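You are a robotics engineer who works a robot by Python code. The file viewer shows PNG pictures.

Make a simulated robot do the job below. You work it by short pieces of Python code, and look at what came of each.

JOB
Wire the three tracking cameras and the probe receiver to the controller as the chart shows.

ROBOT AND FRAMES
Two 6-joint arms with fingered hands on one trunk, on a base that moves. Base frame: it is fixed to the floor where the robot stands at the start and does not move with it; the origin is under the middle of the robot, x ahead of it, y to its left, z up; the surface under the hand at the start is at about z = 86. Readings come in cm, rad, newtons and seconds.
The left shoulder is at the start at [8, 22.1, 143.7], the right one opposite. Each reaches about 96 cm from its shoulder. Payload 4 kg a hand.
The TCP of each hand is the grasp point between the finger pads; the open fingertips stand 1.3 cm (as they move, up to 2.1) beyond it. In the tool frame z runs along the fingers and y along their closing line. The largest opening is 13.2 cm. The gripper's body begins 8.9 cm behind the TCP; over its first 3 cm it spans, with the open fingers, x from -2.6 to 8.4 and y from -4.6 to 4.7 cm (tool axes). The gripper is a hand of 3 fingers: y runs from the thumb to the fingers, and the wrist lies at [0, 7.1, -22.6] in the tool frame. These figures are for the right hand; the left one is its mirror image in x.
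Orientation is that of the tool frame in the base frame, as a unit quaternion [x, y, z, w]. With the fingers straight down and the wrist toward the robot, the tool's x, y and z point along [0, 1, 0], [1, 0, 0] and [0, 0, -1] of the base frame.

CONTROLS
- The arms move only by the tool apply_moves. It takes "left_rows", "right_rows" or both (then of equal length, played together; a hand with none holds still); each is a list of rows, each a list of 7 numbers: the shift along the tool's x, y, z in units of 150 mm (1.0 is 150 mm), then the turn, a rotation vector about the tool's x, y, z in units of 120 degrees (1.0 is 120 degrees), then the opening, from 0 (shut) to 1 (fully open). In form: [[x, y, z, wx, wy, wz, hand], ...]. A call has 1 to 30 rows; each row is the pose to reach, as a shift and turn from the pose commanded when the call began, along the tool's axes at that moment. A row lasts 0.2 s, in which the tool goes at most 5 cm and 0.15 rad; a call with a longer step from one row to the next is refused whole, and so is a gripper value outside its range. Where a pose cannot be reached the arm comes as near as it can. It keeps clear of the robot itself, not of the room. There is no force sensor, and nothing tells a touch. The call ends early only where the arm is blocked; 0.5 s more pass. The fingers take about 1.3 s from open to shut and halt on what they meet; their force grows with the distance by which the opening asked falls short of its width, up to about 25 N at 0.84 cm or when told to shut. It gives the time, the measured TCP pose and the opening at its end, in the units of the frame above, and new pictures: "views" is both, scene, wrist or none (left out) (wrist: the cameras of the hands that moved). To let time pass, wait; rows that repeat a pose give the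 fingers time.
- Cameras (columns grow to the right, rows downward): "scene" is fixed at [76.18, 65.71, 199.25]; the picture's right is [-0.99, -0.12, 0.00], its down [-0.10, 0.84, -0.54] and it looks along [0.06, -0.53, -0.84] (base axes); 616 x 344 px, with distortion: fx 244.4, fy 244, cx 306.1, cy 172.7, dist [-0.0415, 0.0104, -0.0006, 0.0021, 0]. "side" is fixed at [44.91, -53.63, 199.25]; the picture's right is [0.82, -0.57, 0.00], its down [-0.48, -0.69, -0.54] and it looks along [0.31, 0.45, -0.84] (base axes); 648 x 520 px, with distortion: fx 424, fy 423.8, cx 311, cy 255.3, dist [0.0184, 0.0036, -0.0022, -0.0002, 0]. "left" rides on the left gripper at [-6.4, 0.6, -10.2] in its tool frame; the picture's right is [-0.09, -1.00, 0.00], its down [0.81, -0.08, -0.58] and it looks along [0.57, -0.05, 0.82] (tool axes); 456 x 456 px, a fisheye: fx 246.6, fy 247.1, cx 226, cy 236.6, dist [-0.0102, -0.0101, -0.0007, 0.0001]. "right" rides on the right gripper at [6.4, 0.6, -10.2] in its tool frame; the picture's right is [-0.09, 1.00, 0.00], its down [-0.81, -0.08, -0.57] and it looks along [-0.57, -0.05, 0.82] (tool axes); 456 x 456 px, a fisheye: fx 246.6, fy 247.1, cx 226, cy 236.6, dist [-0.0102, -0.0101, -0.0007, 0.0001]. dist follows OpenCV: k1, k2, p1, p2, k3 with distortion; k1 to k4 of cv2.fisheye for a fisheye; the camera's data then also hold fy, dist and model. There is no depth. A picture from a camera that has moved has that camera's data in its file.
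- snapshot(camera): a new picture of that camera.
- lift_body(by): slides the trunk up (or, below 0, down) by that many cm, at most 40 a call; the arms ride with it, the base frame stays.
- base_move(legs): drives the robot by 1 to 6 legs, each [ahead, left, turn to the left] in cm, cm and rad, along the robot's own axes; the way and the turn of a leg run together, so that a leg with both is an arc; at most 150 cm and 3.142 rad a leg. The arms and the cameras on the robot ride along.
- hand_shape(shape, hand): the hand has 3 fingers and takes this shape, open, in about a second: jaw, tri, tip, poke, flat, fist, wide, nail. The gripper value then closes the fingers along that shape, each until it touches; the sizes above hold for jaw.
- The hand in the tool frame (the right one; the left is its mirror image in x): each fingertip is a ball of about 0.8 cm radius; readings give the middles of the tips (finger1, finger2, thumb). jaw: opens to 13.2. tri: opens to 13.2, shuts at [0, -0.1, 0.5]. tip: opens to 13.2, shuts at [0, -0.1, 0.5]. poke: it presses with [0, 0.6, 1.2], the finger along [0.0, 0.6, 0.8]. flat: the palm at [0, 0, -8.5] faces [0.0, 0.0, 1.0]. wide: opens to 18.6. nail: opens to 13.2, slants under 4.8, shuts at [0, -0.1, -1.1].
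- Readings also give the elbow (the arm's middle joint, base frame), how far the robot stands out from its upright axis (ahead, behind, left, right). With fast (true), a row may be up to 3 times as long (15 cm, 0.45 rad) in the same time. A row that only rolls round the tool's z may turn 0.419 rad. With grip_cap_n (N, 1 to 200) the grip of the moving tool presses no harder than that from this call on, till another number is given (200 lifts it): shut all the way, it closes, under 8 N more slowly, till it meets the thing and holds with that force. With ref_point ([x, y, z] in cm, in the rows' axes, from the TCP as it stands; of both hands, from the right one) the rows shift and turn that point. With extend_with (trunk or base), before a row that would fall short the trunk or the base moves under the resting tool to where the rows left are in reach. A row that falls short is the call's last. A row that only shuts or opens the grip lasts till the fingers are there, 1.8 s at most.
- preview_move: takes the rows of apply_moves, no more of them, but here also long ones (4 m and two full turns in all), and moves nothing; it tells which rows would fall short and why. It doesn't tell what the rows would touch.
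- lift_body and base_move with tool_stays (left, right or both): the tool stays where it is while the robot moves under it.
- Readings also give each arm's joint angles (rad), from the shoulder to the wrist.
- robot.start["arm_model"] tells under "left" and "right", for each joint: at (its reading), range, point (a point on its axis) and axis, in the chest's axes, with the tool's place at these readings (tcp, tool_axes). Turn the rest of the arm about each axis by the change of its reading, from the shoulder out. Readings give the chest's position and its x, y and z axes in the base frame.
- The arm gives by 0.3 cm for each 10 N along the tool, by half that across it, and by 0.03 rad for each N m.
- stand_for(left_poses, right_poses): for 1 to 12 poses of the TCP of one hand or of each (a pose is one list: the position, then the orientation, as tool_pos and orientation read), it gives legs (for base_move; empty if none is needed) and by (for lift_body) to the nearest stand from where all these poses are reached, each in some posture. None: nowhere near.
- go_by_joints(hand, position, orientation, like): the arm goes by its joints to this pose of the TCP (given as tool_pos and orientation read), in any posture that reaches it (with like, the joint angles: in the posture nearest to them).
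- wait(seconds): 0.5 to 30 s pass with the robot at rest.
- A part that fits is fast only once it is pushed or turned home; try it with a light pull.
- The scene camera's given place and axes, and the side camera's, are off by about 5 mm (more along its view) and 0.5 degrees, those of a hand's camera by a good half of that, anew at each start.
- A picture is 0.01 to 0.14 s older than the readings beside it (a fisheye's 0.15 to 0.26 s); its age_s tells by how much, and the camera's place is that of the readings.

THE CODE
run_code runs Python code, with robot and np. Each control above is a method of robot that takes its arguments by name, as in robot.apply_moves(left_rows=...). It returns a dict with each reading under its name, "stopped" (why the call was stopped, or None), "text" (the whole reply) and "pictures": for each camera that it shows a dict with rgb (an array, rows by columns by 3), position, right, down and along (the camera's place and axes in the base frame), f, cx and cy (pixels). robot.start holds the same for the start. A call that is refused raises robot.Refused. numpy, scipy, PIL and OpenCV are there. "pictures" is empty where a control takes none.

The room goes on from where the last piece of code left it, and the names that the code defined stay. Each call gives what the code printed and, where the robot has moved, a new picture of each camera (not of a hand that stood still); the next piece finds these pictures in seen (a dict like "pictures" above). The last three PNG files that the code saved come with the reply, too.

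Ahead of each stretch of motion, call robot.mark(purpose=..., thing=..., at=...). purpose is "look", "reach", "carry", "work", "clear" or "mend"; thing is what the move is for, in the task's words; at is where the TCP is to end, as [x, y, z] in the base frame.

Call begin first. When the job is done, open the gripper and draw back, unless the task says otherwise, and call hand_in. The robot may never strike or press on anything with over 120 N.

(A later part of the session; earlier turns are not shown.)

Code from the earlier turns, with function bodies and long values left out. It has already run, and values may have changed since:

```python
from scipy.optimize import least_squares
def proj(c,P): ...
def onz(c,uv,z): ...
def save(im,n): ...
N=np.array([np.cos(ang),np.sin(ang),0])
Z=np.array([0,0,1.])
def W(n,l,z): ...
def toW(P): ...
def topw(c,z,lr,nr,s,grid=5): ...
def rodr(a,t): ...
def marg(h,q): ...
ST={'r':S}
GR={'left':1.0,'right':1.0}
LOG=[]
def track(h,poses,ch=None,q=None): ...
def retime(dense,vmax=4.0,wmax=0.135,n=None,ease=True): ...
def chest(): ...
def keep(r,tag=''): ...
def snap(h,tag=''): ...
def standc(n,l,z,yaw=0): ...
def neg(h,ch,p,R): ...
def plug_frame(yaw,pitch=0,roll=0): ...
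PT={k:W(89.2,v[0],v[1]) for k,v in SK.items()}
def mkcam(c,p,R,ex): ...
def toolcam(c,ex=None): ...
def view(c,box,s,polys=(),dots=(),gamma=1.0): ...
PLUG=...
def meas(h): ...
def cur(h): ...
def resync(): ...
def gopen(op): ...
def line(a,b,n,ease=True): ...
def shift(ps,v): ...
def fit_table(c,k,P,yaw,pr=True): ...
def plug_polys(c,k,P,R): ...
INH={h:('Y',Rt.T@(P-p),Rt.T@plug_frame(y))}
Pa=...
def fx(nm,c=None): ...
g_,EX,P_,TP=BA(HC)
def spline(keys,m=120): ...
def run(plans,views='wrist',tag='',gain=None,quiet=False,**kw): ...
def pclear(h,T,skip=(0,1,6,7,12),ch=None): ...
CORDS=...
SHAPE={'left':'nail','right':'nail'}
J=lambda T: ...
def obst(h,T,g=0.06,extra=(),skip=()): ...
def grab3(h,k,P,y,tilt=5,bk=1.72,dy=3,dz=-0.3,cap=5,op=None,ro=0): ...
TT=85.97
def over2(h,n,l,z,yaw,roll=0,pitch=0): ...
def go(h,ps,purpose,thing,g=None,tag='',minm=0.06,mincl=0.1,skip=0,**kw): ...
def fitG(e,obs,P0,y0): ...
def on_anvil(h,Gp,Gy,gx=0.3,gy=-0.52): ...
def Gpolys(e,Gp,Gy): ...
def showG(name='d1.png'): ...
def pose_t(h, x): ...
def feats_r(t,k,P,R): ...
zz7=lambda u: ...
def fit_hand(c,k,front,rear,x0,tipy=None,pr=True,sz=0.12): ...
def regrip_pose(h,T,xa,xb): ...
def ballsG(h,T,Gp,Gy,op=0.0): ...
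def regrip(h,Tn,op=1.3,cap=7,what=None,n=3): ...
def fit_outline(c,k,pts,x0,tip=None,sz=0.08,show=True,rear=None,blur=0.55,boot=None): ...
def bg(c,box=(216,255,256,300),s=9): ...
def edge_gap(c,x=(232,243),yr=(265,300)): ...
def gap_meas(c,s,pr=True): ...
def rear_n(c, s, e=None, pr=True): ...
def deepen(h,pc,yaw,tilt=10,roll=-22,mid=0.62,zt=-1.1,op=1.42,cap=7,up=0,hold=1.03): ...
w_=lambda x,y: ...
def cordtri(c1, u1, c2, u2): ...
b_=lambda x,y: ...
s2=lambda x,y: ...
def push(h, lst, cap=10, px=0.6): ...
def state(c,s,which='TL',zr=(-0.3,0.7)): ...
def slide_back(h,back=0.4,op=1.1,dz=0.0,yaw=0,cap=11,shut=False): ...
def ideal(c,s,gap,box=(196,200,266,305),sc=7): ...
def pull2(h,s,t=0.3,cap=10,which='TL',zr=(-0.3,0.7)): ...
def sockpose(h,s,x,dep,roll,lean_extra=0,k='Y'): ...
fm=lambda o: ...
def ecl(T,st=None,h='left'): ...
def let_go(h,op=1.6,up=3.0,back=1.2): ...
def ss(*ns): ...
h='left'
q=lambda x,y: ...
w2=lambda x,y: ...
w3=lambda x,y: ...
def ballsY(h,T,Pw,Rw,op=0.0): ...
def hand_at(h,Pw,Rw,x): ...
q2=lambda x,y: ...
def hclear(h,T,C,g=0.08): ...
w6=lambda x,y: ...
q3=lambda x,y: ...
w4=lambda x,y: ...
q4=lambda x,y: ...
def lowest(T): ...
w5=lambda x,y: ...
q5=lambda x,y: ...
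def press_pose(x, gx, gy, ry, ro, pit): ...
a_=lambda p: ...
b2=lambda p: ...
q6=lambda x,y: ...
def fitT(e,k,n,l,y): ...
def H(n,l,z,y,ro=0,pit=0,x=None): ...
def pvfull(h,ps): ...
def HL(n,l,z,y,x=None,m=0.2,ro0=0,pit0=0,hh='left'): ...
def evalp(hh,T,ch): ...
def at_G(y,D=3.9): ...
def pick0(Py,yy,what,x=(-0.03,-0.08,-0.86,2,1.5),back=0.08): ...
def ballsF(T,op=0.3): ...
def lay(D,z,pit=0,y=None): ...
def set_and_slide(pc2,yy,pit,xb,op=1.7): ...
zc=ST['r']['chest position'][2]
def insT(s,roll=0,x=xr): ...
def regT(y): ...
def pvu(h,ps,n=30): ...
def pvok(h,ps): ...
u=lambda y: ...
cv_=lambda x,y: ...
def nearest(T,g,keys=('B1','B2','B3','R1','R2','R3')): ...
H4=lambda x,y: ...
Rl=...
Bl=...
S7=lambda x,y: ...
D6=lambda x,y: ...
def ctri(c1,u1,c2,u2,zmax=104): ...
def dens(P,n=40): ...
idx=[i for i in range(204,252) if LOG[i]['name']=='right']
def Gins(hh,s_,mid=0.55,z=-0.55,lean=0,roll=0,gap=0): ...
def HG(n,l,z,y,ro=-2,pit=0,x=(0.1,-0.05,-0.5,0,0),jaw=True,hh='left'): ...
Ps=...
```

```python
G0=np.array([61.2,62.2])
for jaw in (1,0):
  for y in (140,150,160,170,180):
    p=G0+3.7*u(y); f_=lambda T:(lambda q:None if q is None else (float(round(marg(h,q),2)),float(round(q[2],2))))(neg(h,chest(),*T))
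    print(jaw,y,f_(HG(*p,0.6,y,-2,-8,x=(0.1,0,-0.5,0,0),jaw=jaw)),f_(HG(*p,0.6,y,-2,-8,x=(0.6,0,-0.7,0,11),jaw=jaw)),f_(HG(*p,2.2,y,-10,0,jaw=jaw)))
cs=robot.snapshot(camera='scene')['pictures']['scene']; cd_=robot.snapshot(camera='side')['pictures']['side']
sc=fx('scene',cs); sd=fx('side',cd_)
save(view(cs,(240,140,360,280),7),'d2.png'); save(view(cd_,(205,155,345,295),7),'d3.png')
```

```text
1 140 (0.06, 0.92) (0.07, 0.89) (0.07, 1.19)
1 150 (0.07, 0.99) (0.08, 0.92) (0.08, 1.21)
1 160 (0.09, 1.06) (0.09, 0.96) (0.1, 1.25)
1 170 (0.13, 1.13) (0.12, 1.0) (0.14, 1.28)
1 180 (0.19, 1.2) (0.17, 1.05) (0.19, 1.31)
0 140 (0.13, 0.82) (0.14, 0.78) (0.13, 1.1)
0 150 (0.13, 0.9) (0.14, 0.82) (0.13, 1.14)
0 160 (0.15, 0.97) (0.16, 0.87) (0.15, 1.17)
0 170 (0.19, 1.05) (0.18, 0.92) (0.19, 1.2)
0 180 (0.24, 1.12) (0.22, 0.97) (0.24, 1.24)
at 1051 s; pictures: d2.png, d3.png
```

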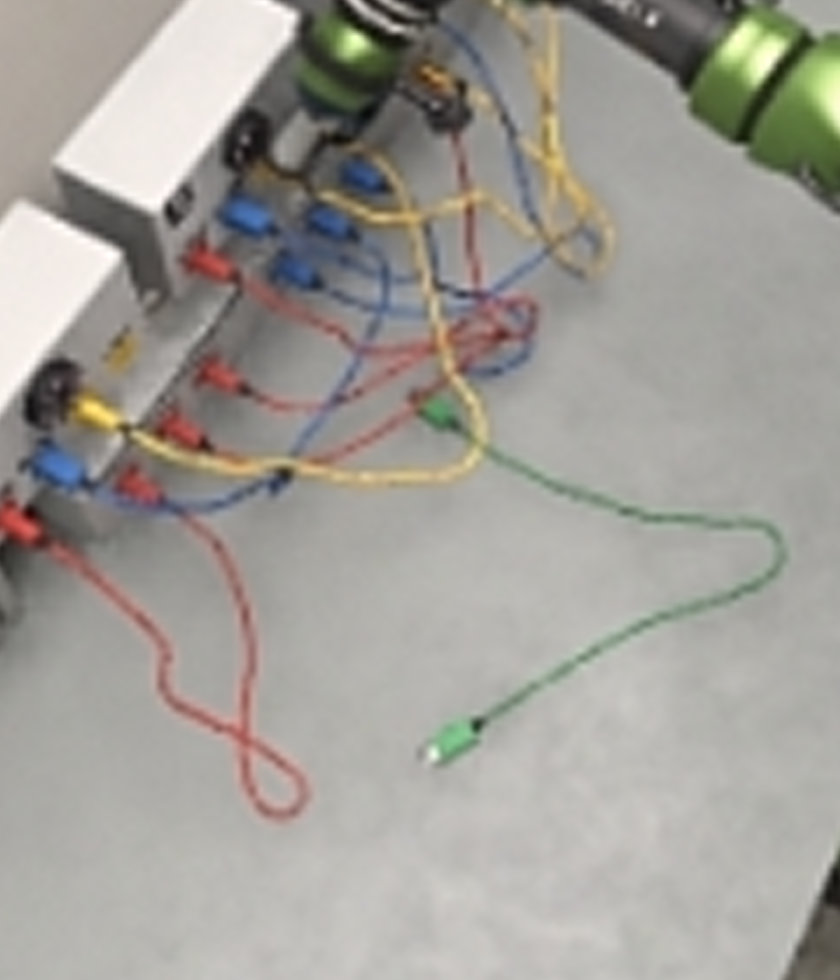

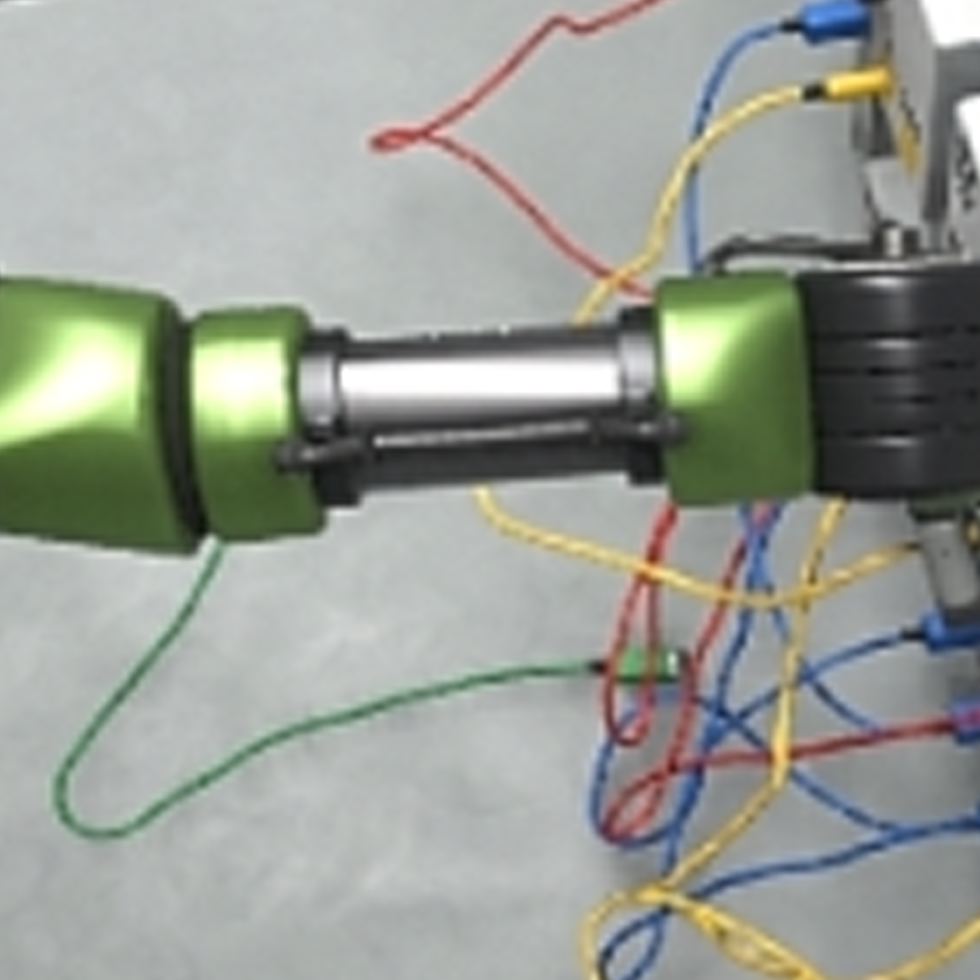

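```python
S7=lambda x,y:np.array([240+x/7,140+y/7]); D7=lambda x,y:np.array([205+x/7,155+y/7])
Ya=ctri(sc,[S7(*p) for p in [(130,430),(180,457),(235,468),(300,468),(350,478)]],sd,[D7(*p) for p in [(805,92),(740,115),(685,170),(650,255),(610,285),(580,320),(520,400),(480,470)]])
Yb=ctri(sc,[S7(*p) for p in [(482,450),(478,410),(450,365),(432,280),(412,205),(385,165),(350,145)]],sd,[D7(*p) for p in [(478,470),(485,505),(530,537),(650,572),(760,600),(830,580),(915,548),(960,540)]])
print(Ya.round(1)); print(Yb.round(1))
Gc=np.array([toW(onz(sd,D7(*p),TT+0.16)) for p in [(592,667),(520,673),(440,692),(360,715),(280,738),(210,778),(150,818),(105,835),(70,820),(60,790),(90,740),(150,665),(190,600),(218,545)]]); print(Gc[:,:2].round(1).tolist())
Gs=np.array([toW(onz(sc,S7(*p),TT+0.16)) for p in [(460,428),(500,457),(560,485),(640,513),(720,520),(770,527),(784,555),(760,585),(660,620),(570,668),(484,720)]]); print(Gs[:,:2].round(1).tolist())
print('Gb',toW(onz(sd,D7(640,665),TT+0.7)),toW(onz(sc,S7(438,412),TT+0.7)),'Ga',toW(onz(sc,S7(455,738),TT+0.7)))
```

```text
[[ 85.7  59.2 103.2   0.2]
 [ 82.2  58.9 102.4   0.2]
 [ 79.5  57.3 100.7   0. ]
 [ 76.6  54.5  98.4   0. ]
 [ 73.8  53.1  97.2   0.2]]
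[[ 68.   46.3  95.    1.4]
 [ 69.4  43.9  95.2   0.1]
 [ 72.8  41.8  95.1   0.1]
 [ 76.5  37.6  97.3   0. ]
 [ 79.8  34.6 100.3   0. ]
 [ 82.3  33.9 102.5   0.1]
 [ 85.1  34.  103.1   0. ]]
[[72.0, 42.2], [68.7, 42.6], [64.9, 42.4], [61.2, 41.9], [57.5, 41.5], [54.1, 40.1], [51.3, 38.6], [49.2, 38.1], [47.8, 39.2], [47.5, 40.9], [49.1, 43.2], [52.2, 46.7], [54.4, 50.0], [56.1, 52.8]]
[[71.9, 41.8], [68.3, 42.4], [63.5, 42.3], [57.6, 41.4], [52.4, 39.1], [49.1, 37.9], [47.4, 39.3], [48.0, 42.2], [52.9, 47.8], [56.8, 53.8], [60.1, 59.8]]
Gb [74.10628709 41.51712954 86.67      ] [73.849058  41.7115034 86.67     ] Ga [61.13064852 61.88639125 86.67      ]
at 1051 s; pictures: none, as the robot has not moved
```

```python
save(np.hstack([view(LOG[i],(166,110,296,345),3,gamma=0.7) for i in (216,217,218,219)]),'d1.png'); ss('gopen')
print([ (i,LOG[i]['tag']) for i in range(514,524) if LOG[i]['name']=='left'])
```

```text
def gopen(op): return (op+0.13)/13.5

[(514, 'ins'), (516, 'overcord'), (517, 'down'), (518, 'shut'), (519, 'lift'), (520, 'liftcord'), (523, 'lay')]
at 1051 s; pictures: d1.png
```

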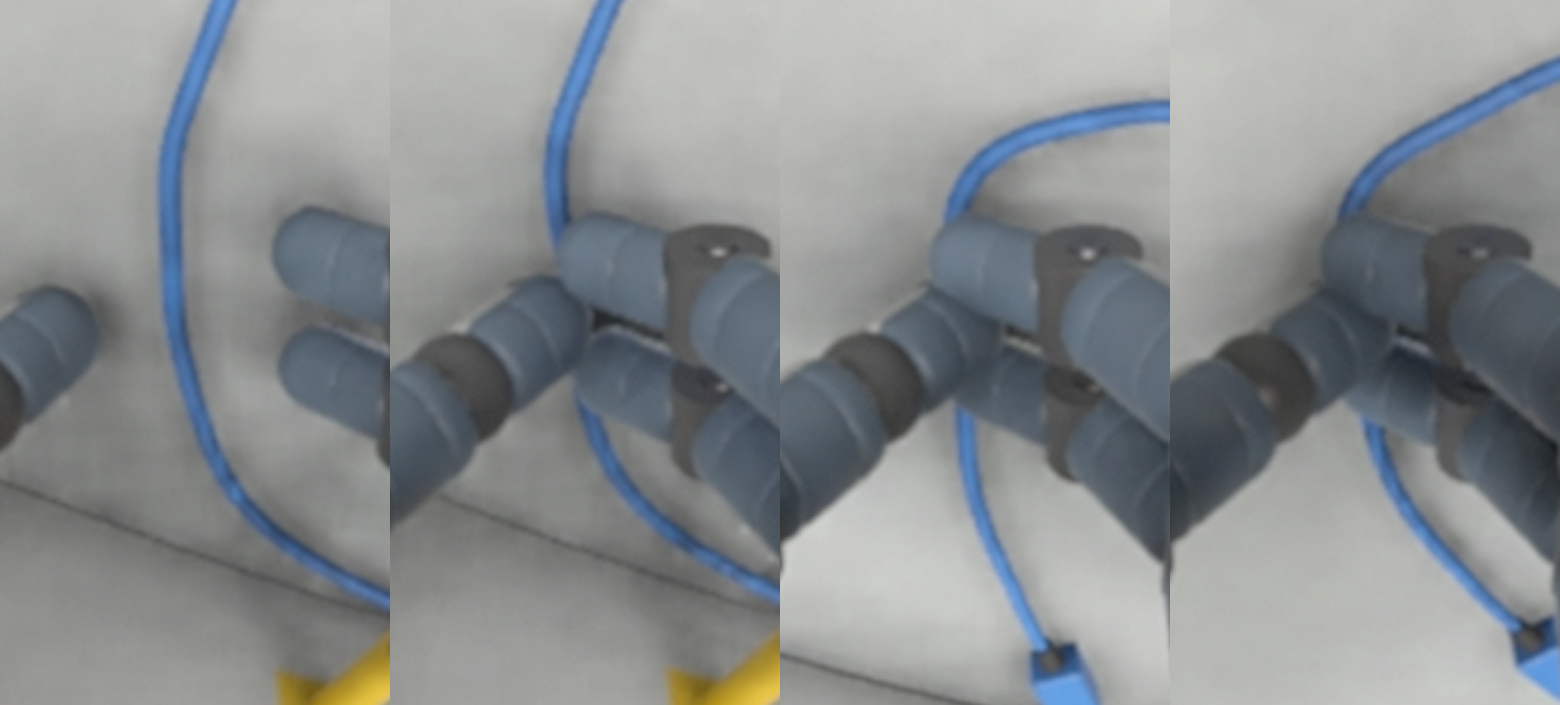

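```python
CORDS['Y2']=dens(np.vstack([Ya[:,:3],[[70.5,50.5,95.8]],Yb[:,:3]]),80)
C_=np.vstack([CORDS[k] for k in CORDS]+[np.array([W(*p[:3]) for p in np.vstack([Rl,Bl])]),np.array([W(70.5,38.5,93),W(72,37,92)])])
pre=let_go(h)
keys=[HL(77,34,19,0,m=0.2,pit0=8),HL(66,37.5,15.5,0,m=0.2,pit0=4),HL(61,41,9,0,m=0.2)]
ps=pre+retime(spline([pre[-1]]+keys),3.8,0.135)
print([hclear(h,p,C_,g=gopen(1.6)) for p in ps[2::2]])
r=go(h,ps,'reach','green probe cable (its cord, to draw the plug out from under the loops)',tag='pre')
SHAPE[h]='jaw'; print('open-jaw clearance',hclear(h,cur(h),C_,g=1.0))
if r and hclear(h,cur(h),C_,g=1.0)>1.5:
    r=keep(robot.hand_shape(shape='jaw',hand=h)); GR[h]=1.0; print(r['left_opening'],r['left_fingertips'])
else: SHAPE[h]='nail'
c=ST[h]
```

```text
left W [ 87.33  33.93 101.89] err [ 0.1  -0.14 -0.17] [ 0.5  0.2 -0.1] open 1.74  t 1052.3
(77, 34, 19, 0) roll,pitch (np.int64(0), np.int64(8)) (0.28, [20.0, 20.0])
(66, 37.5, 15.5, 0) roll,pitch (np.int64(0), np.int64(4)) (0.29, [10.0, 22.0])
(61, 41, 9, 0) roll,pitch (np.int64(0), np.int64(0)) (0.43, [6.0, 22.0])
[1.9, 2.6, 5.6, 8.5, 6.2, 6.1]
left {'n': 13, 'marg': np.float64(0.25), 'at': 7, 'jstep': np.float64(0.09), 'clear': (0.2, 5, 15), 'cat': 0, 'other': np.float64(29.5), 'qend': [-0.04, -0.14, 1.73, -0.7, -1.57, -1.57]}
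preview: every row is in reach
left W [61.09 40.88 94.17] err [ 0.04 -0.04  0.06] [ 0.   0.  -0.1] open 1.69  t 1055.4
open-jaw clearance 6.0
13.18 [[-1.2, 7.36, 0.6], [1.25, 7.38, 0.62], [-0.03, -7.09, 0.59]]
at 1056 s; pictures: scene, left, side
```

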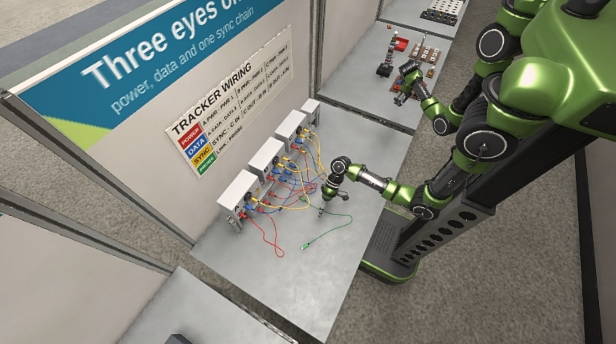

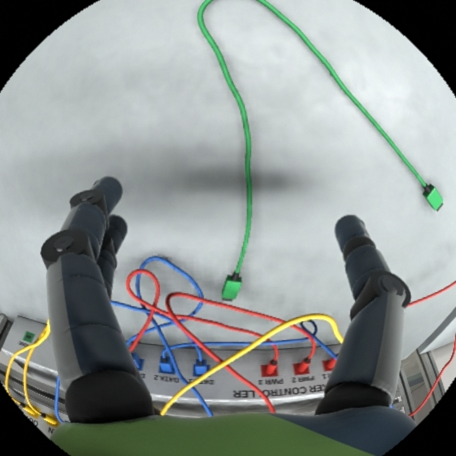

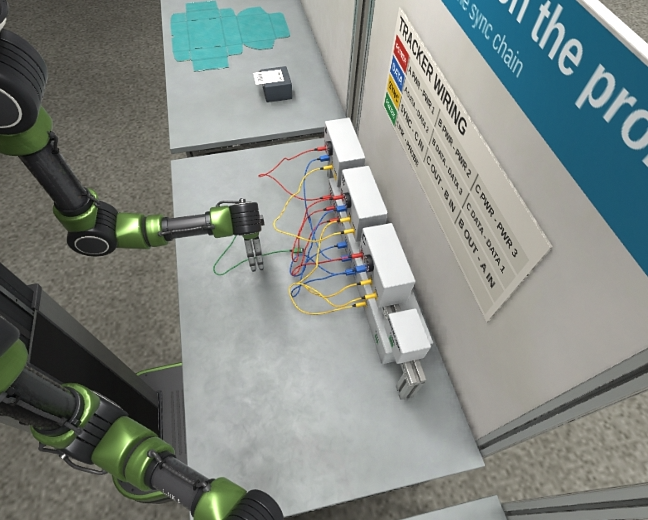

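```python
resync(); c=snap(h,'g'); c['meas']=meas(h); c['est']=cur(h); e=mkcam(c,*c['meas'],EX[h])
im=c['rgb'].astype(float); gm=np.clip(im[...,1]-0.5*(im[...,0]+im[...,2])-15,0,None)
tr=[]
for y_ in range(100,270,10):
    w=gm[y_,225:270]; x_=(w*np.arange(225,270)).sum()/w.sum(); tr.append(toW(onz(e,np.array([x_,y_]),TT+0.16))[:2])
tr=np.array(tr); print(tr.round(2).tolist())
n0=62.5; m=np.abs(tr[:,0]-n0)<2.6; pf=np.polyfit(tr[m,0],tr[m,1],1); l0=np.polyval(pf,n0); y0=np.degrees(np.arctan(pf[0])); print(l0,y0)
Tc=HG(n0,l0,0.41,y0,-2,x=(0,-0.05,-0.73,0,0.5)); print(toW(Tc[0]),lowest(Tc),hclear(h,Tc,C_,g=0.15))
Te=HG(49.5,l0-0.5,0.6,y0,-2,x=(0,-0.05,-0.73,0,0.5)); print(evalp(h,Te,chest()),evalp(h,Tc,chest()))
```

```text
[[55.97, 41.07], [56.69, 41.38], [57.42, 41.58], [58.16, 41.77], [58.92, 41.94], [59.7, 42.03], [60.5, 42.04], [61.32, 42.11], [62.16, 42.26], [63.03, 42.42], [63.94, 42.51], [64.89, 42.59], [65.89, 42.65], [66.95, 42.66], [68.07, 42.63], [69.27, 42.53], [70.55, 42.37]]
42.30164217347841 7.6442355341494235
[62.49508369 42.28119838 87.25118189] {'f1': 0.04, 'f2': 0.01, 'th': -0.13, 'body': 9.39} 3.8
(0.5264442601979442, 26.350876689563318) (0.5088550530598637, 35.08053886194041)
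at 1056 s; pictures: none, as the robot has not moved
```

```python
T0=cur(h); ps=retime(spline([T0,shift(Tc,W(-0.15,-0.1,2.0)),Tc]),1.4,0.1); n_=len(ps); g=np.r_[np.linspace(1,gopen(1.8),n_-1)[1:],[gopen(1.8)]*2]
print(n_); pvok(h,ps)
robot.mark(purpose='reach',thing='cord of the green probe cable',at=Tc[0].tolist())
r=run({h:(ps,g)},tag='down',grip_cap_n=8,gain=0); cd=ST[h]
save(view(cd,(166,110,296,345),3,gamma=0.7),'d1.png')
```

```text
8
preview: every row is in reach
left W [62.53 42.48 87.28] err [0.04 0.2  0.03] [0.1 0.3 0.1] open 2.39  t 1058.5
at 1059 s; pictures: scene, left, side, d1.png
```

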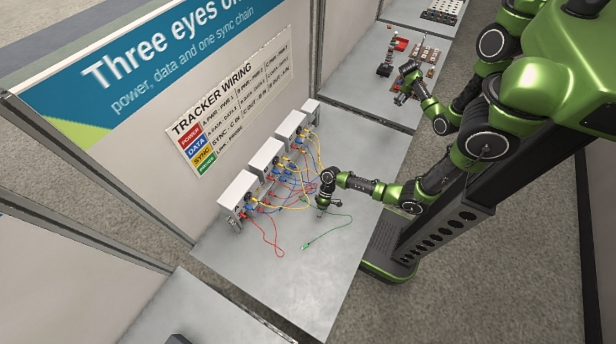

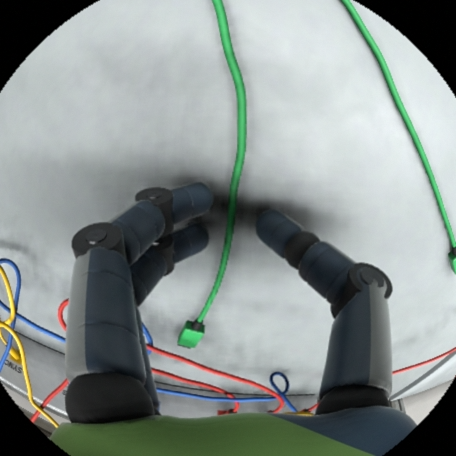

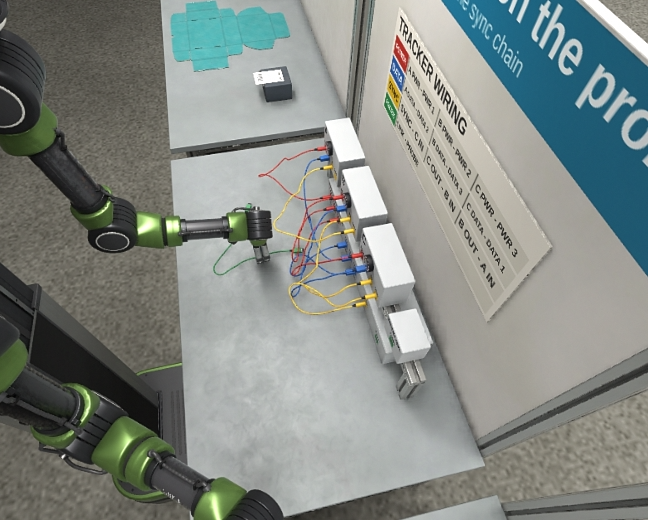

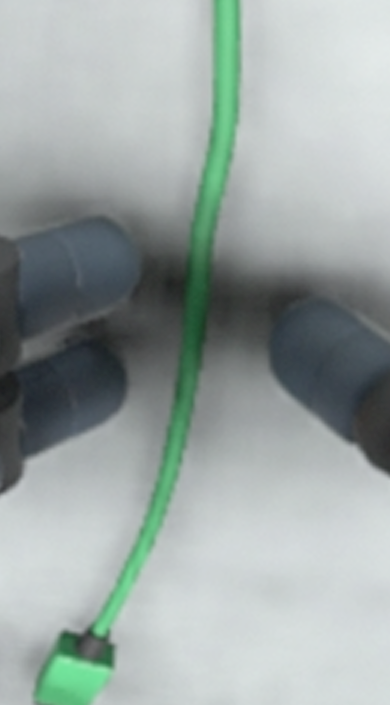

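```python
T0=shift(cur(h),W(0,-0.1,-0.04))
r=run({h:([T0]*3,0)},tag='shut',grip_cap_n=8,gain=0); c1=ST[h]
Te=shift(T0,W(-13.2,-0.4,0.32)); ps=[shift(T0,W(-0.15,0,0.2))]+retime(spline([shift(T0,W(-0.15,0,0.2)),shift(T0,W(-3,0,0.3)),Te]),2.0,0.1)
r=go(h,ps,'work','draw the green plug out from under the loops by its cord',tag='drag',mincl=-0.5,grip_cap_n=8); c=ST[h]
save(np.hstack([view(x_,(166,110,296,365),3,gamma=0.7) for x_ in (c1,c)]),'d1.png')
```

```text
left W [62.49 42.38 87.21] err [-0.01  0.2   0.  ] [0.  0.2 0. ] open 1.0 [[-1.22, 0.68, 0.32], [1.2, 0.75, 0.25], [0.07, -0.6, 0.08]] t 1059.8
left {'n': 10, 'marg': np.float64(0.5), 'at': 3, 'jstep': np.float64(0.05), 'clear': (-0.1, 8, 12), 'cat': 0, 'other': np.float64(30.1), 'qend': [0.01, -0.37, 1.74, -0.66, -1.48, -1.34]}
preview: every row is in reach
left W [49.2  41.92 87.63] err [-0.09  0.14  0.1 ] [0.1 0.1 0.1] open 0.01 [[-1.16, 0.22, 0.56], [1.17, 0.19, 0.65], [0.01, -0.38, 0.38]] t 1062.4
at 1062 s; pictures: scene, left, side, d1.png
```

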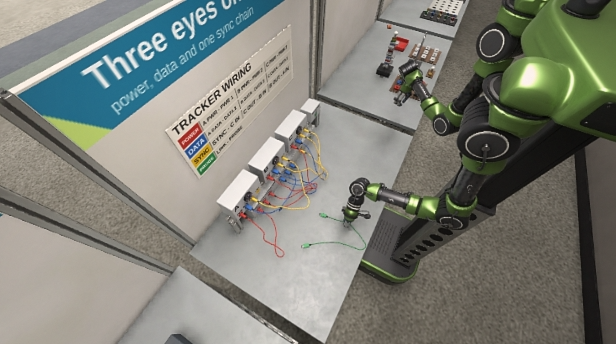

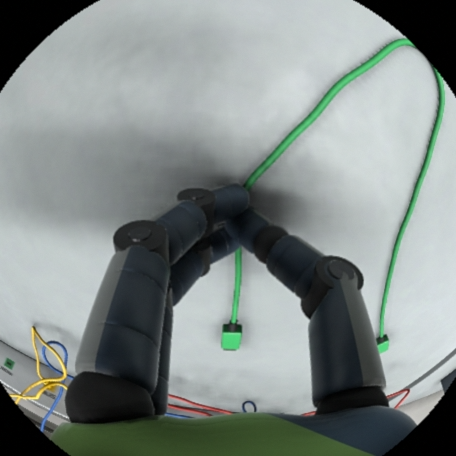

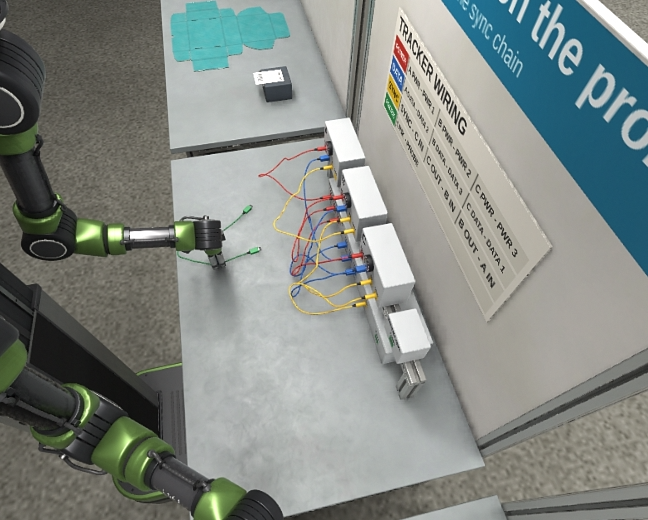

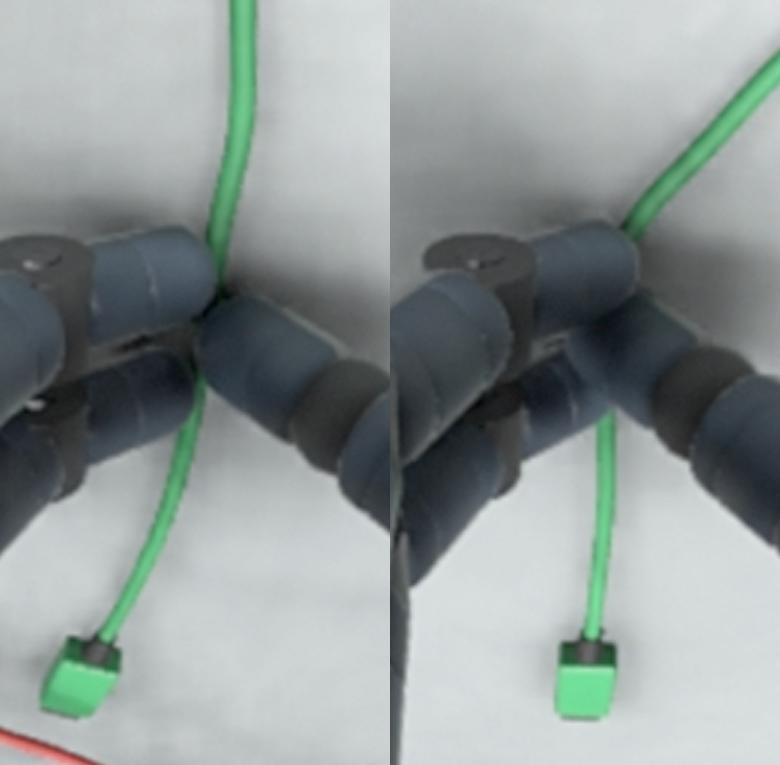

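```python
e=mkcam(c,*c['meas'],EX[h])
cs=robot.snapshot(camera='scene')['pictures']['scene']; cd_=robot.snapshot(camera='side')['pictures']['side']; sc=fx('scene',cs); sd=fx('side',cd_)
Pb,yb=fit_table(e,'G',onz(e,np.array([232,337.]),TT+0.41),6); print(toW(Pb),yb)
Pb2,yb2=fit_table(sd,'G',Pb,yb); Pa,ya=fit_table(sd,'G',onz(sd,np.array([248,208.5]),TT+0.41),40); print(toW(Pb2),yb2,toW(Pa),ya)
save(topw(sc,TT+0.2,(75,25),(75,32),16),'d1.png'); save(topw(sd,TT+0.2,(75,25),(75,32),16),'d2.png')
```

```text
plug moved by [ 0.22 -0.06] yaw 8.7 rms 0.249 655
[61.15884698 44.61753035 86.38      ] 8.676046431373367
Traceback (most recent call last):
  File "code769", line 4, in <module>
    Pb2,yb2=fit_table(sd,'G',Pb,yb); Pa,ya=fit_table(sd,'G',onz(sd,np.array([248,208.5]),TT+0.41),40); print(toW(Pb2),yb2,toW(Pa),ya)
            ~~~~~~~~~^^^^^^^^^^^^^^
  File "code29", line 10, in fit_table
    X,al=alpha_map(c,k,hull(c,f(x))); X,al=near(c,f(x),X,al,band)
         ~~~~~~~~~^^^^^^^^^^^^^^^^^^
  File "code27", line 25, in alpha_map
    ok=~finger_mask(c,X) if c['name'] in('left','right') else np.ones(len(X),bool)
                            ~^^^^^^^^
KeyError: 'name'
at 1062 s; pictures: none, as the robot has not moved
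```

```python
sd['name']='side'; sc['name']='scene'
Pb2,yb2=fit_table(sd,'G',onz(sd,np.array([254,250.]),TT+0.41),yb); Pa,ya=fit_table(sd,'G',onz(sd,np.array([248,208.5]),TT+0.41),40); print(toW(Pb2),yb2,toW(Pa),ya)
save(topw(sc,TT+0.2,(75,25),(75,32),16),'d1.png'); save(topw(sd,TT+0.2,(75,25),(75,32),16),'d2.png')
```

```text
plug moved by [-0.22 -0.12] yaw 9.2 rms 0.15 215
plug moved by [-0.43 -0.16] yaw 44.9 rms 0.236 194
[60.63216792 44.52212224 86.38      ] 9.213486458950467 [60.91705494 61.85068392 86.38      ] 44.8914339428777
at 1062 s; pictures: d1.png, d2.png
```

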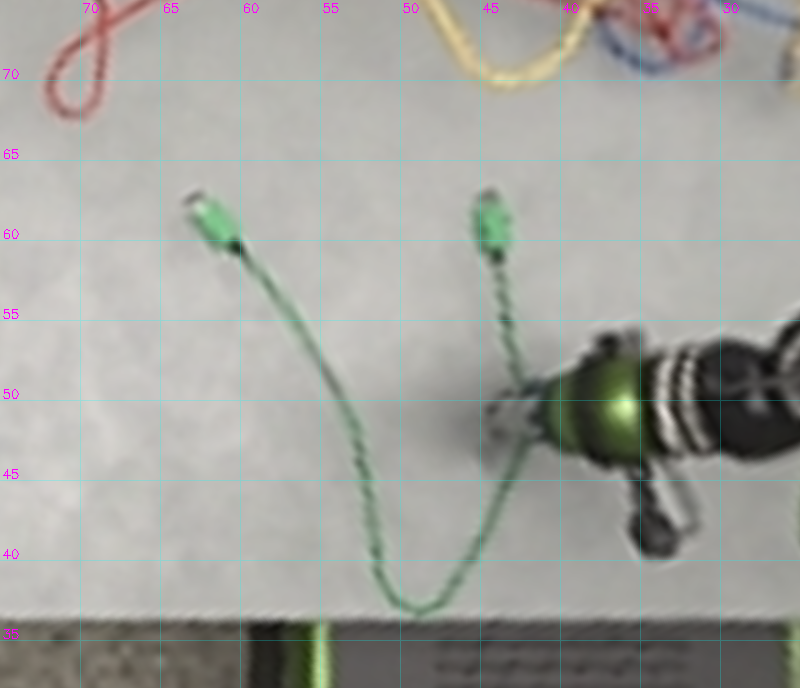

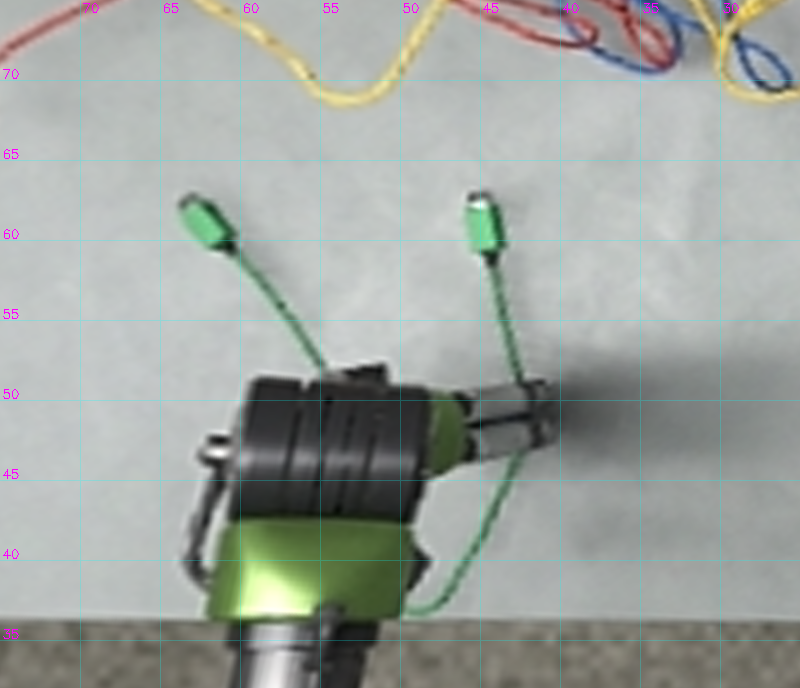

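```python
xJ=(0.1,-0.05,-0.73,0,0.5)
T0=cur(h); Tp=HG(60.9,44.55,2.1,9,-2,x=xJ)
robot.mark(purpose='reach',thing='green probe plug',at=Tp[0].tolist())
r=run({h:([T0,shift(T0,Z*0.1)],gopen(2.4))},views='none',gain=0,grip_cap_n=8)
ps=retime(spline([cur(h),shift(T0,W(1.5,0.3,1.3)),shift(Tp,W(-3,-0.5,0.3)),Tp]),2.6,0.1); print([hclear(h,p,C_,g=0.2) for p in ps[::2]])
r=go(h,ps,'reach','green probe plug',g=gopen(2.4),tag='pre',mincl=0.0)
if r:
    c=ST[h]; e=mkcam(c,*c['meas'],EX[h]); Pg,yg=fitT(e,'G',60.9,44.55,9)
    save(view(c,(176,150,286,285),6,gamma=0.6,polys=plug_polys(e,'G',Pg,plug_frame(yg))),'d1.png')
```

```text
left W [49.2  41.85 87.56] err [-0.05  0.   -0.12] [0.  0.2 0. ] open 2.81  t 1064.0
[15.0, 11.9, 7.7, 5.4]
left {'n': 7, 'marg': np.float64(0.48), 'at': 3, 'jstep': np.float64(0.07), 'clear': (0.6, 8, 12), 'cat': 0, 'other': np.float64(30.0), 'qend': [0.09, -0.08, 1.53, -0.66, -1.51, -1.43]}
preview: every row is in reach
left W [60.76 44.62 88.99] err [-0.04  0.11  0.05] [0.2 0.1 0.1] open 2.55  t 1066.0
plug moved by [0.24 0.02] yaw 3.0 rms 0.169 1170
G [61.14 44.57 86.38] 3.0
at 1066 s; pictures: scene, left, side, d1.png
```

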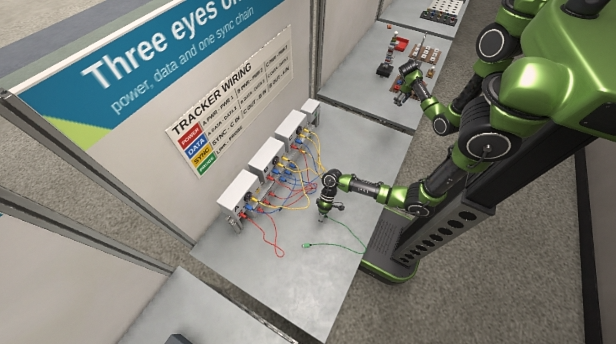

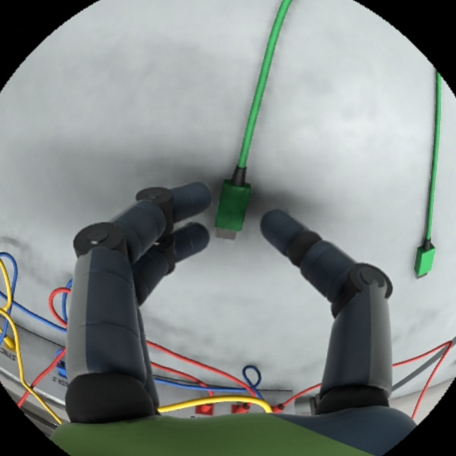

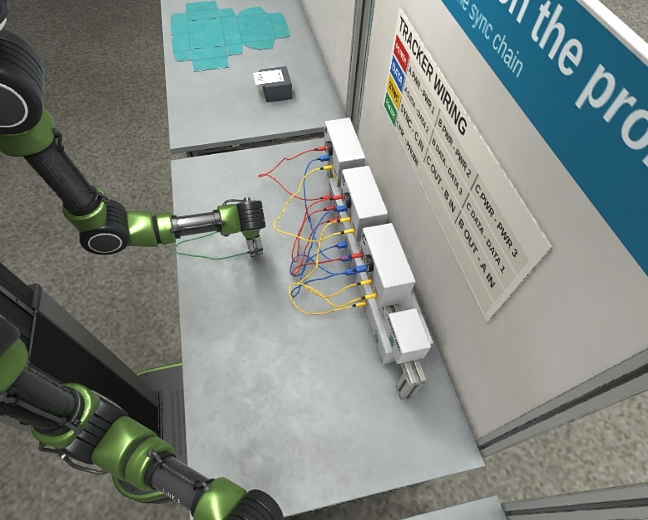

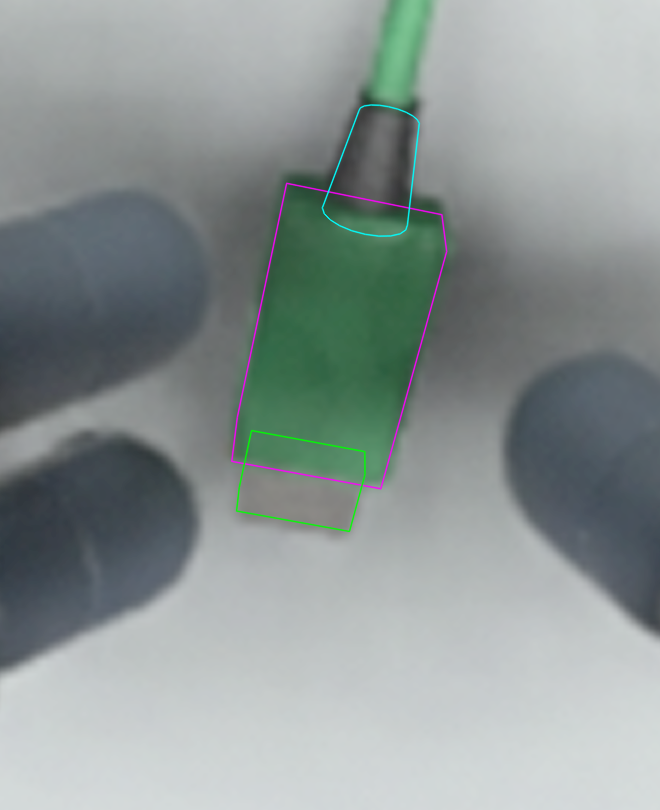

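```python
def pickG(Pg,yg,mid=0.45,zc_=-0.66,tilt=0.5,cap=6,op=2.2,what='green probe plug'):
    c=ST[h]; Rg=plug_frame(yg); T=J(hand_at(h,Pg,plug_frame(yg,0,-2),[mid,-0.05,zc_,1,tilt])); dv=(cur(h)[0]-c['meas'][0])*0.7; dv[2]=0; T=shift(T,dv)
    ps=line(cur(h),T,4); assert 'every row' in pvok(h,ps)
    robot.mark(purpose='reach',thing=what,at=T[0].tolist())
    r=run({h:(ps,gopen(op))},tag='down',grip_cap_n=cap); cd=ST[h]
    r=run({h:([T]*3,0)},tag='shut',grip_cap_n=cap); cg=ST[h]
    Tm=cg['meas']; INH[h]=('G',Tm[1].T@(Pg-Tm[0]),Tm[1].T@Rg); print('in hand',INH[h][1].round(2))
    save(np.hstack([view(x_,GB,7,gamma=0.6) for x_ in (cd,cg)]+[view(cg,GB,7,gamma=0.6,polys=plug_polys(toolcam(cg),*INH[h]))]),'d1.png'); return cg
GB=(196,175,266,280)
cg=pickG(Pg,yg)
```

```text
preview: every row is in reach
left W [60.6  44.65 87.42] err [-0.09  0.15  0.11] [0.3 0.2 0. ] open 2.32  t 1067.3
left W [60.68 44.66 87.39] err [-0.01  0.16  0.07] [ 0.2  0.1 -0. ] open 1.47 [[-1.21, 1.42, 0.56], [1.24, 1.35, 0.48], [0.02, -1.56, 0.3]] t 1068.7
in hand [0.44 0.07 1.01]
at 1069 s; pictures: scene, left, side, d1.png
```

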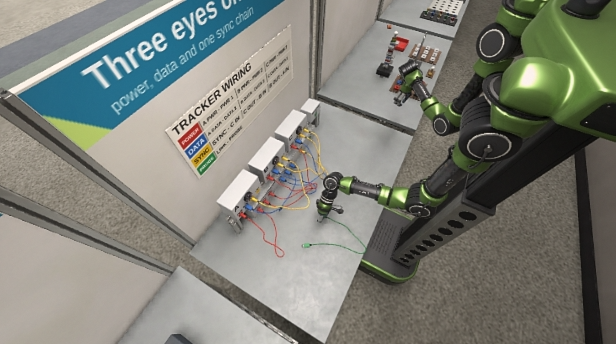

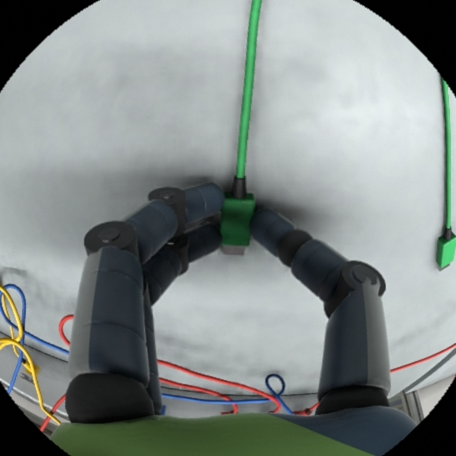

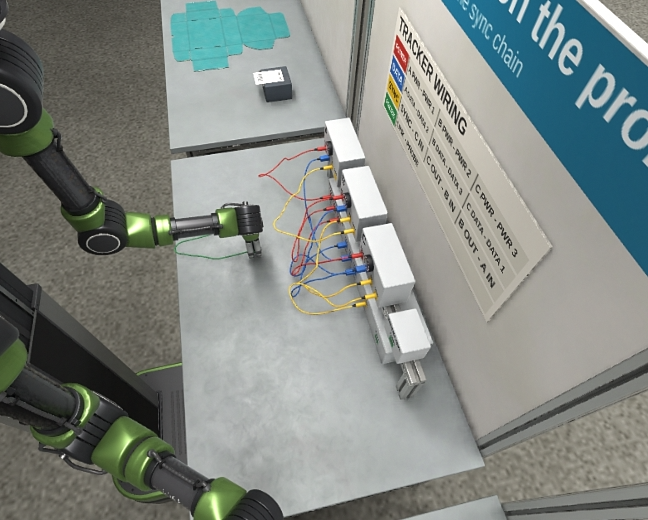

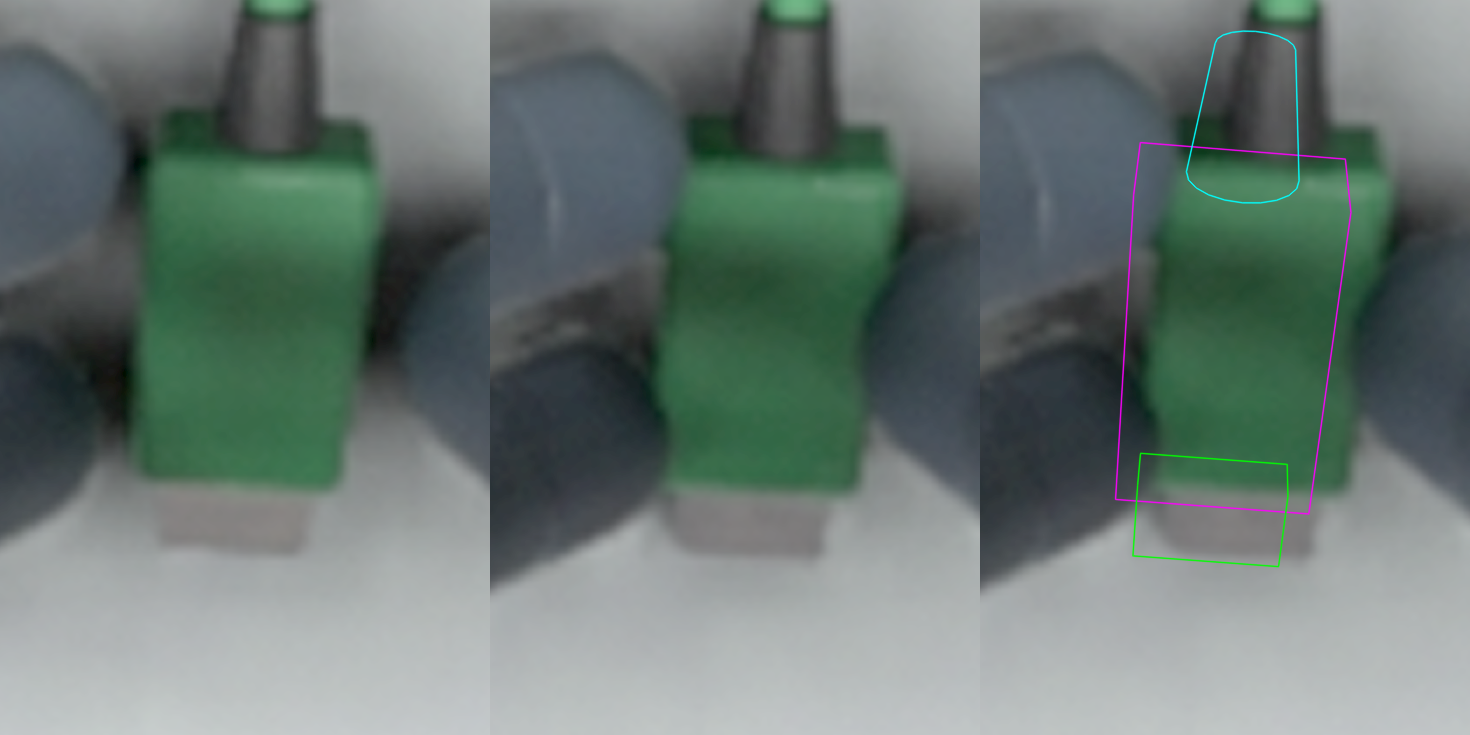

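```python
def poseG(x):
    P,R=pose_t(h,x[:5]); return P,R@rodr(np.array([1.,0,0]),np.radians(x[5]))
def fitGh(c,obs,x0,sig=(1,1,0.1,20,20,4),off=0,show=True):
    d=PLUG['G']; a=d['Lb']/2; w=d['w']/2-0.02; t_=d['t']/2; t=toolcam(c)
    # picture-left is the fingers' side = the plug's -y for the left hand
    F={'rl':[-a,-w,t_-0.02],'rr':[-a,w,t_-0.02],'fl':[a,-w,t_-0.02],'fr':[a,w,t_-0.02],'pl':[a+d['pin'],-d['pw']/2,d['pt']/2],'pr':[a+d['pin'],d['pw']/2,d['pt']/2],'bl':[-a,-w,-t_+0.02],'br':[-a,w,-t_+0.02]}
    X=np.array([F[k] for k in obs]); U=np.array([[GB[0]+(p[0]-off)/7,GB[1]+p[1]/7] for p in obs.values()]); x0=np.array(x0,float)
    res=lambda x:np.r_[((proj(t,X@poseG(x)[1].T+poseG(x)[0])-U)/0.4).ravel(),(x-x0)/np.array(sig)]
    o=least_squares(res,x0,x_scale=[.1,.1,.1,2,2,2]); x=o.x
    print('in hand mid %.2f y %.2f z %.2f yaw %.1f tilt %.1f roll %.1f'%tuple(x),'res',(o.fun[:-6]*0.4).round(1))
    if show: save(view(c,GB,7,gamma=0.6,polys=plug_polys(t,'G',*poseG(x))),'d2.png')
    return x
xG=fitGh(cg,dict(bl=(688,118),br=(886,129),rr=(901,178),rl=(682,166),fr=(859,492),pr=(823,557)),[0.3,-0.1,1.01,2,0.5,-2],sig=(1,1,0.03,20,1,2),off=490)
INH[h]=('G',*poseG(xG)); print(np.degrees(np.arcsin((cg['meas'][1]@INH[h][2])[2,1])))
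```

```text
in hand mid 0.20 y -0.18 z 0.98 yaw 1.4 tilt -1.5 roll -0.2 res [-0.3  0.2  0.1  0.5 -0.4  0.1  0.6 -0.1 -0.5 -0.   0.4 -0.9]
-1.948523192038786
at 1069 s; pictures: d2.png
```

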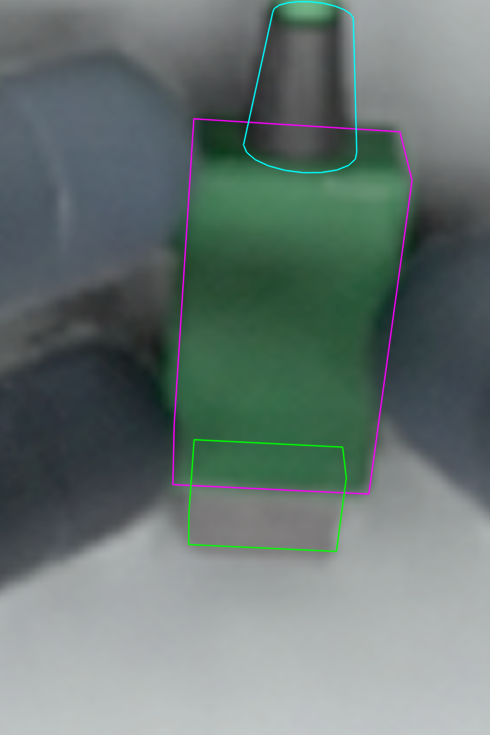

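```python
G0=np.array([61.0,61.9])
f_=lambda T:(lambda q:None if q is None else (float(round(marg(h,q),2)),float(round(q[2],2))))(neg(h,chest(),*T))
for y in (100,110,120,130,140):
    p=G0+3.7*u(y)
    print(y,f_(over2(h,*p,TT+0.62,y,0,-8)),f_(HG(*p,0.6,y,-2,-8,x=(0.7,0,-0.85,0,12))),[f_(over2(h,*(G0+D*u(y)),TT+2.2,y,-8,0)) for D in (4,7)])
```

```text
100 (0.22, 0.53) (0.18, 0.86) [(0.16, 1.03), (0.2, 0.94)]
110 (0.17, 0.59) (0.14, 0.85) [(0.11, 1.05), (0.15, 0.98)]
120 (0.12, 0.67) (0.11, 0.85) [(0.08, 1.07), (0.1, 1.03)]
130 (0.09, 0.75) (0.09, 0.86) [(0.06, 1.1), (0.07, 1.09)]
140 (0.07, 0.83) (0.08, 0.88) [(0.05, 1.14), (0.05, 1.14)]
at 1069 s; pictures: none, as the robot has not moved
```

```python
xG[2]=1.02; xG[0]=0.23; xG[4]=0; xG[5]=1.0; INH[h]=('G',*poseG(xG)); yy=118
def HL2(n,l,z,y,m=0.18):
    best=None
    for ro in np.arange(-36,25,4):
        for pit in np.arange(-12,25,4):
            cost=ro**2+pit**2
            if best and cost>=best[0]: continue
            T=over2(h,n,l,TT+z,y,ro,pit); q_=neg(h,chest(),*T)
            if q_ is None or marg(h,q_)<m: continue
            best=(cost,T,ro,pit)
    print((n,l,z,y),best[2:]); return best[1]
T0=cur(h); pre=[shift(T0,Z*z) for z in (0.35,0.8,1.5)]
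G1=G0+0.25*u(45)
keys=[HL2(61,48.5,3.4,30,0.17),HL2(62,53,4,70,0.15),HL2(62.6,58,3.8,103,0.13),over2(h,*(G1+1.5*u(yy)),TT+3.2,yy-1,-15,0),over2(h,*(G1+7*u(yy)),TT+2.1,yy,-10,-1)]
back_=over2(h,*(G1+4.1*u(yy)),TT+1.5,yy,-5,-5)
ps=pre+retime(spline([pre[-1]]+keys),2.4,0.11)+line(keys[-1],back_,4)
print([round(min(lowest(p).values()),1) for p in ps[::3]],[hclear(h,p,C_) for p in ps[2::2]])
print([float(round(marg(h,q),2)) for q in track(h,ps)])
c0=ST[h]; r=go(h,ps,'carry','green probe plug: lay its cord over the other green plug for a rear grip',tag='carry',grip_cap_n=6,mincl=0.0)
if r:
    c=ST[h]; e=mkcam(c,*c['meas'],EX[h])
    save(view(c,(166,70,296,285),4,gamma=0.6,polys=plug_polys(toolcam(c),*INH[h])+plug_polys(e,'G',W(*G0,TT+0.41),plug_frame(45))),'d1.png')
    save(np.hstack([view(x_,GB,7,gamma=0.6) for x_ in (c0,c)]),'d2.png')
```

```text
(61, 48.5, 3.4, 30) (np.int64(0), np.int64(0))
(62, 53, 4, 70) (np.int64(-8), np.int64(4))
(62.6, 58, 3.8, 103) (np.int64(-16), np.int64(0))
[0.3, 1.6, 2.6, 3.3, 3.5, 3.4, 3.3, 2.9, 2.0, 1.4, 1.1] [5.8, 5.2, 3.8, 3.2, 3.3, 3.8, 4.4, 4.9, 6.0, 7.8, 8.4, 7.3, 6.9, 6.5, 6.1]
[0.61, 0.6, 0.58, 0.56, 0.51, 0.45, 0.39, 0.34, 0.29, 0.26, 0.23, 0.2, 0.18, 0.17, 0.15, 0.14, 0.14, 0.13, 0.13, 0.13, 0.14, 0.14, 0.14, 0.14, 0.14, 0.14, 0.14, 0.13, 0.11, 0.1, 0.1]
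left {'n': 31, 'marg': np.float64(0.1), 'at': 30, 'jstep': np.float64(0.08), 'clear': (0.1, 8, 12), 'cat': 0, 'other': np.float64(30.1), 'qend': [0.77, 0.37, 0.95, -0.11, -1.91, -0.34]}
preview: every row is in reach
left W [59.46 65.73 88.28] err [ 0.09  0.13 -0.24] [ 0.1 -0.2  0. ] open 1.48 [[-1.17, 1.29, 0.37], [1.24, 1.35, 0.48], [0.06, -1.48, 0.31]] t 1076.1
at 1076 s; pictures: scene, left, side, d1.png, d2.png
```

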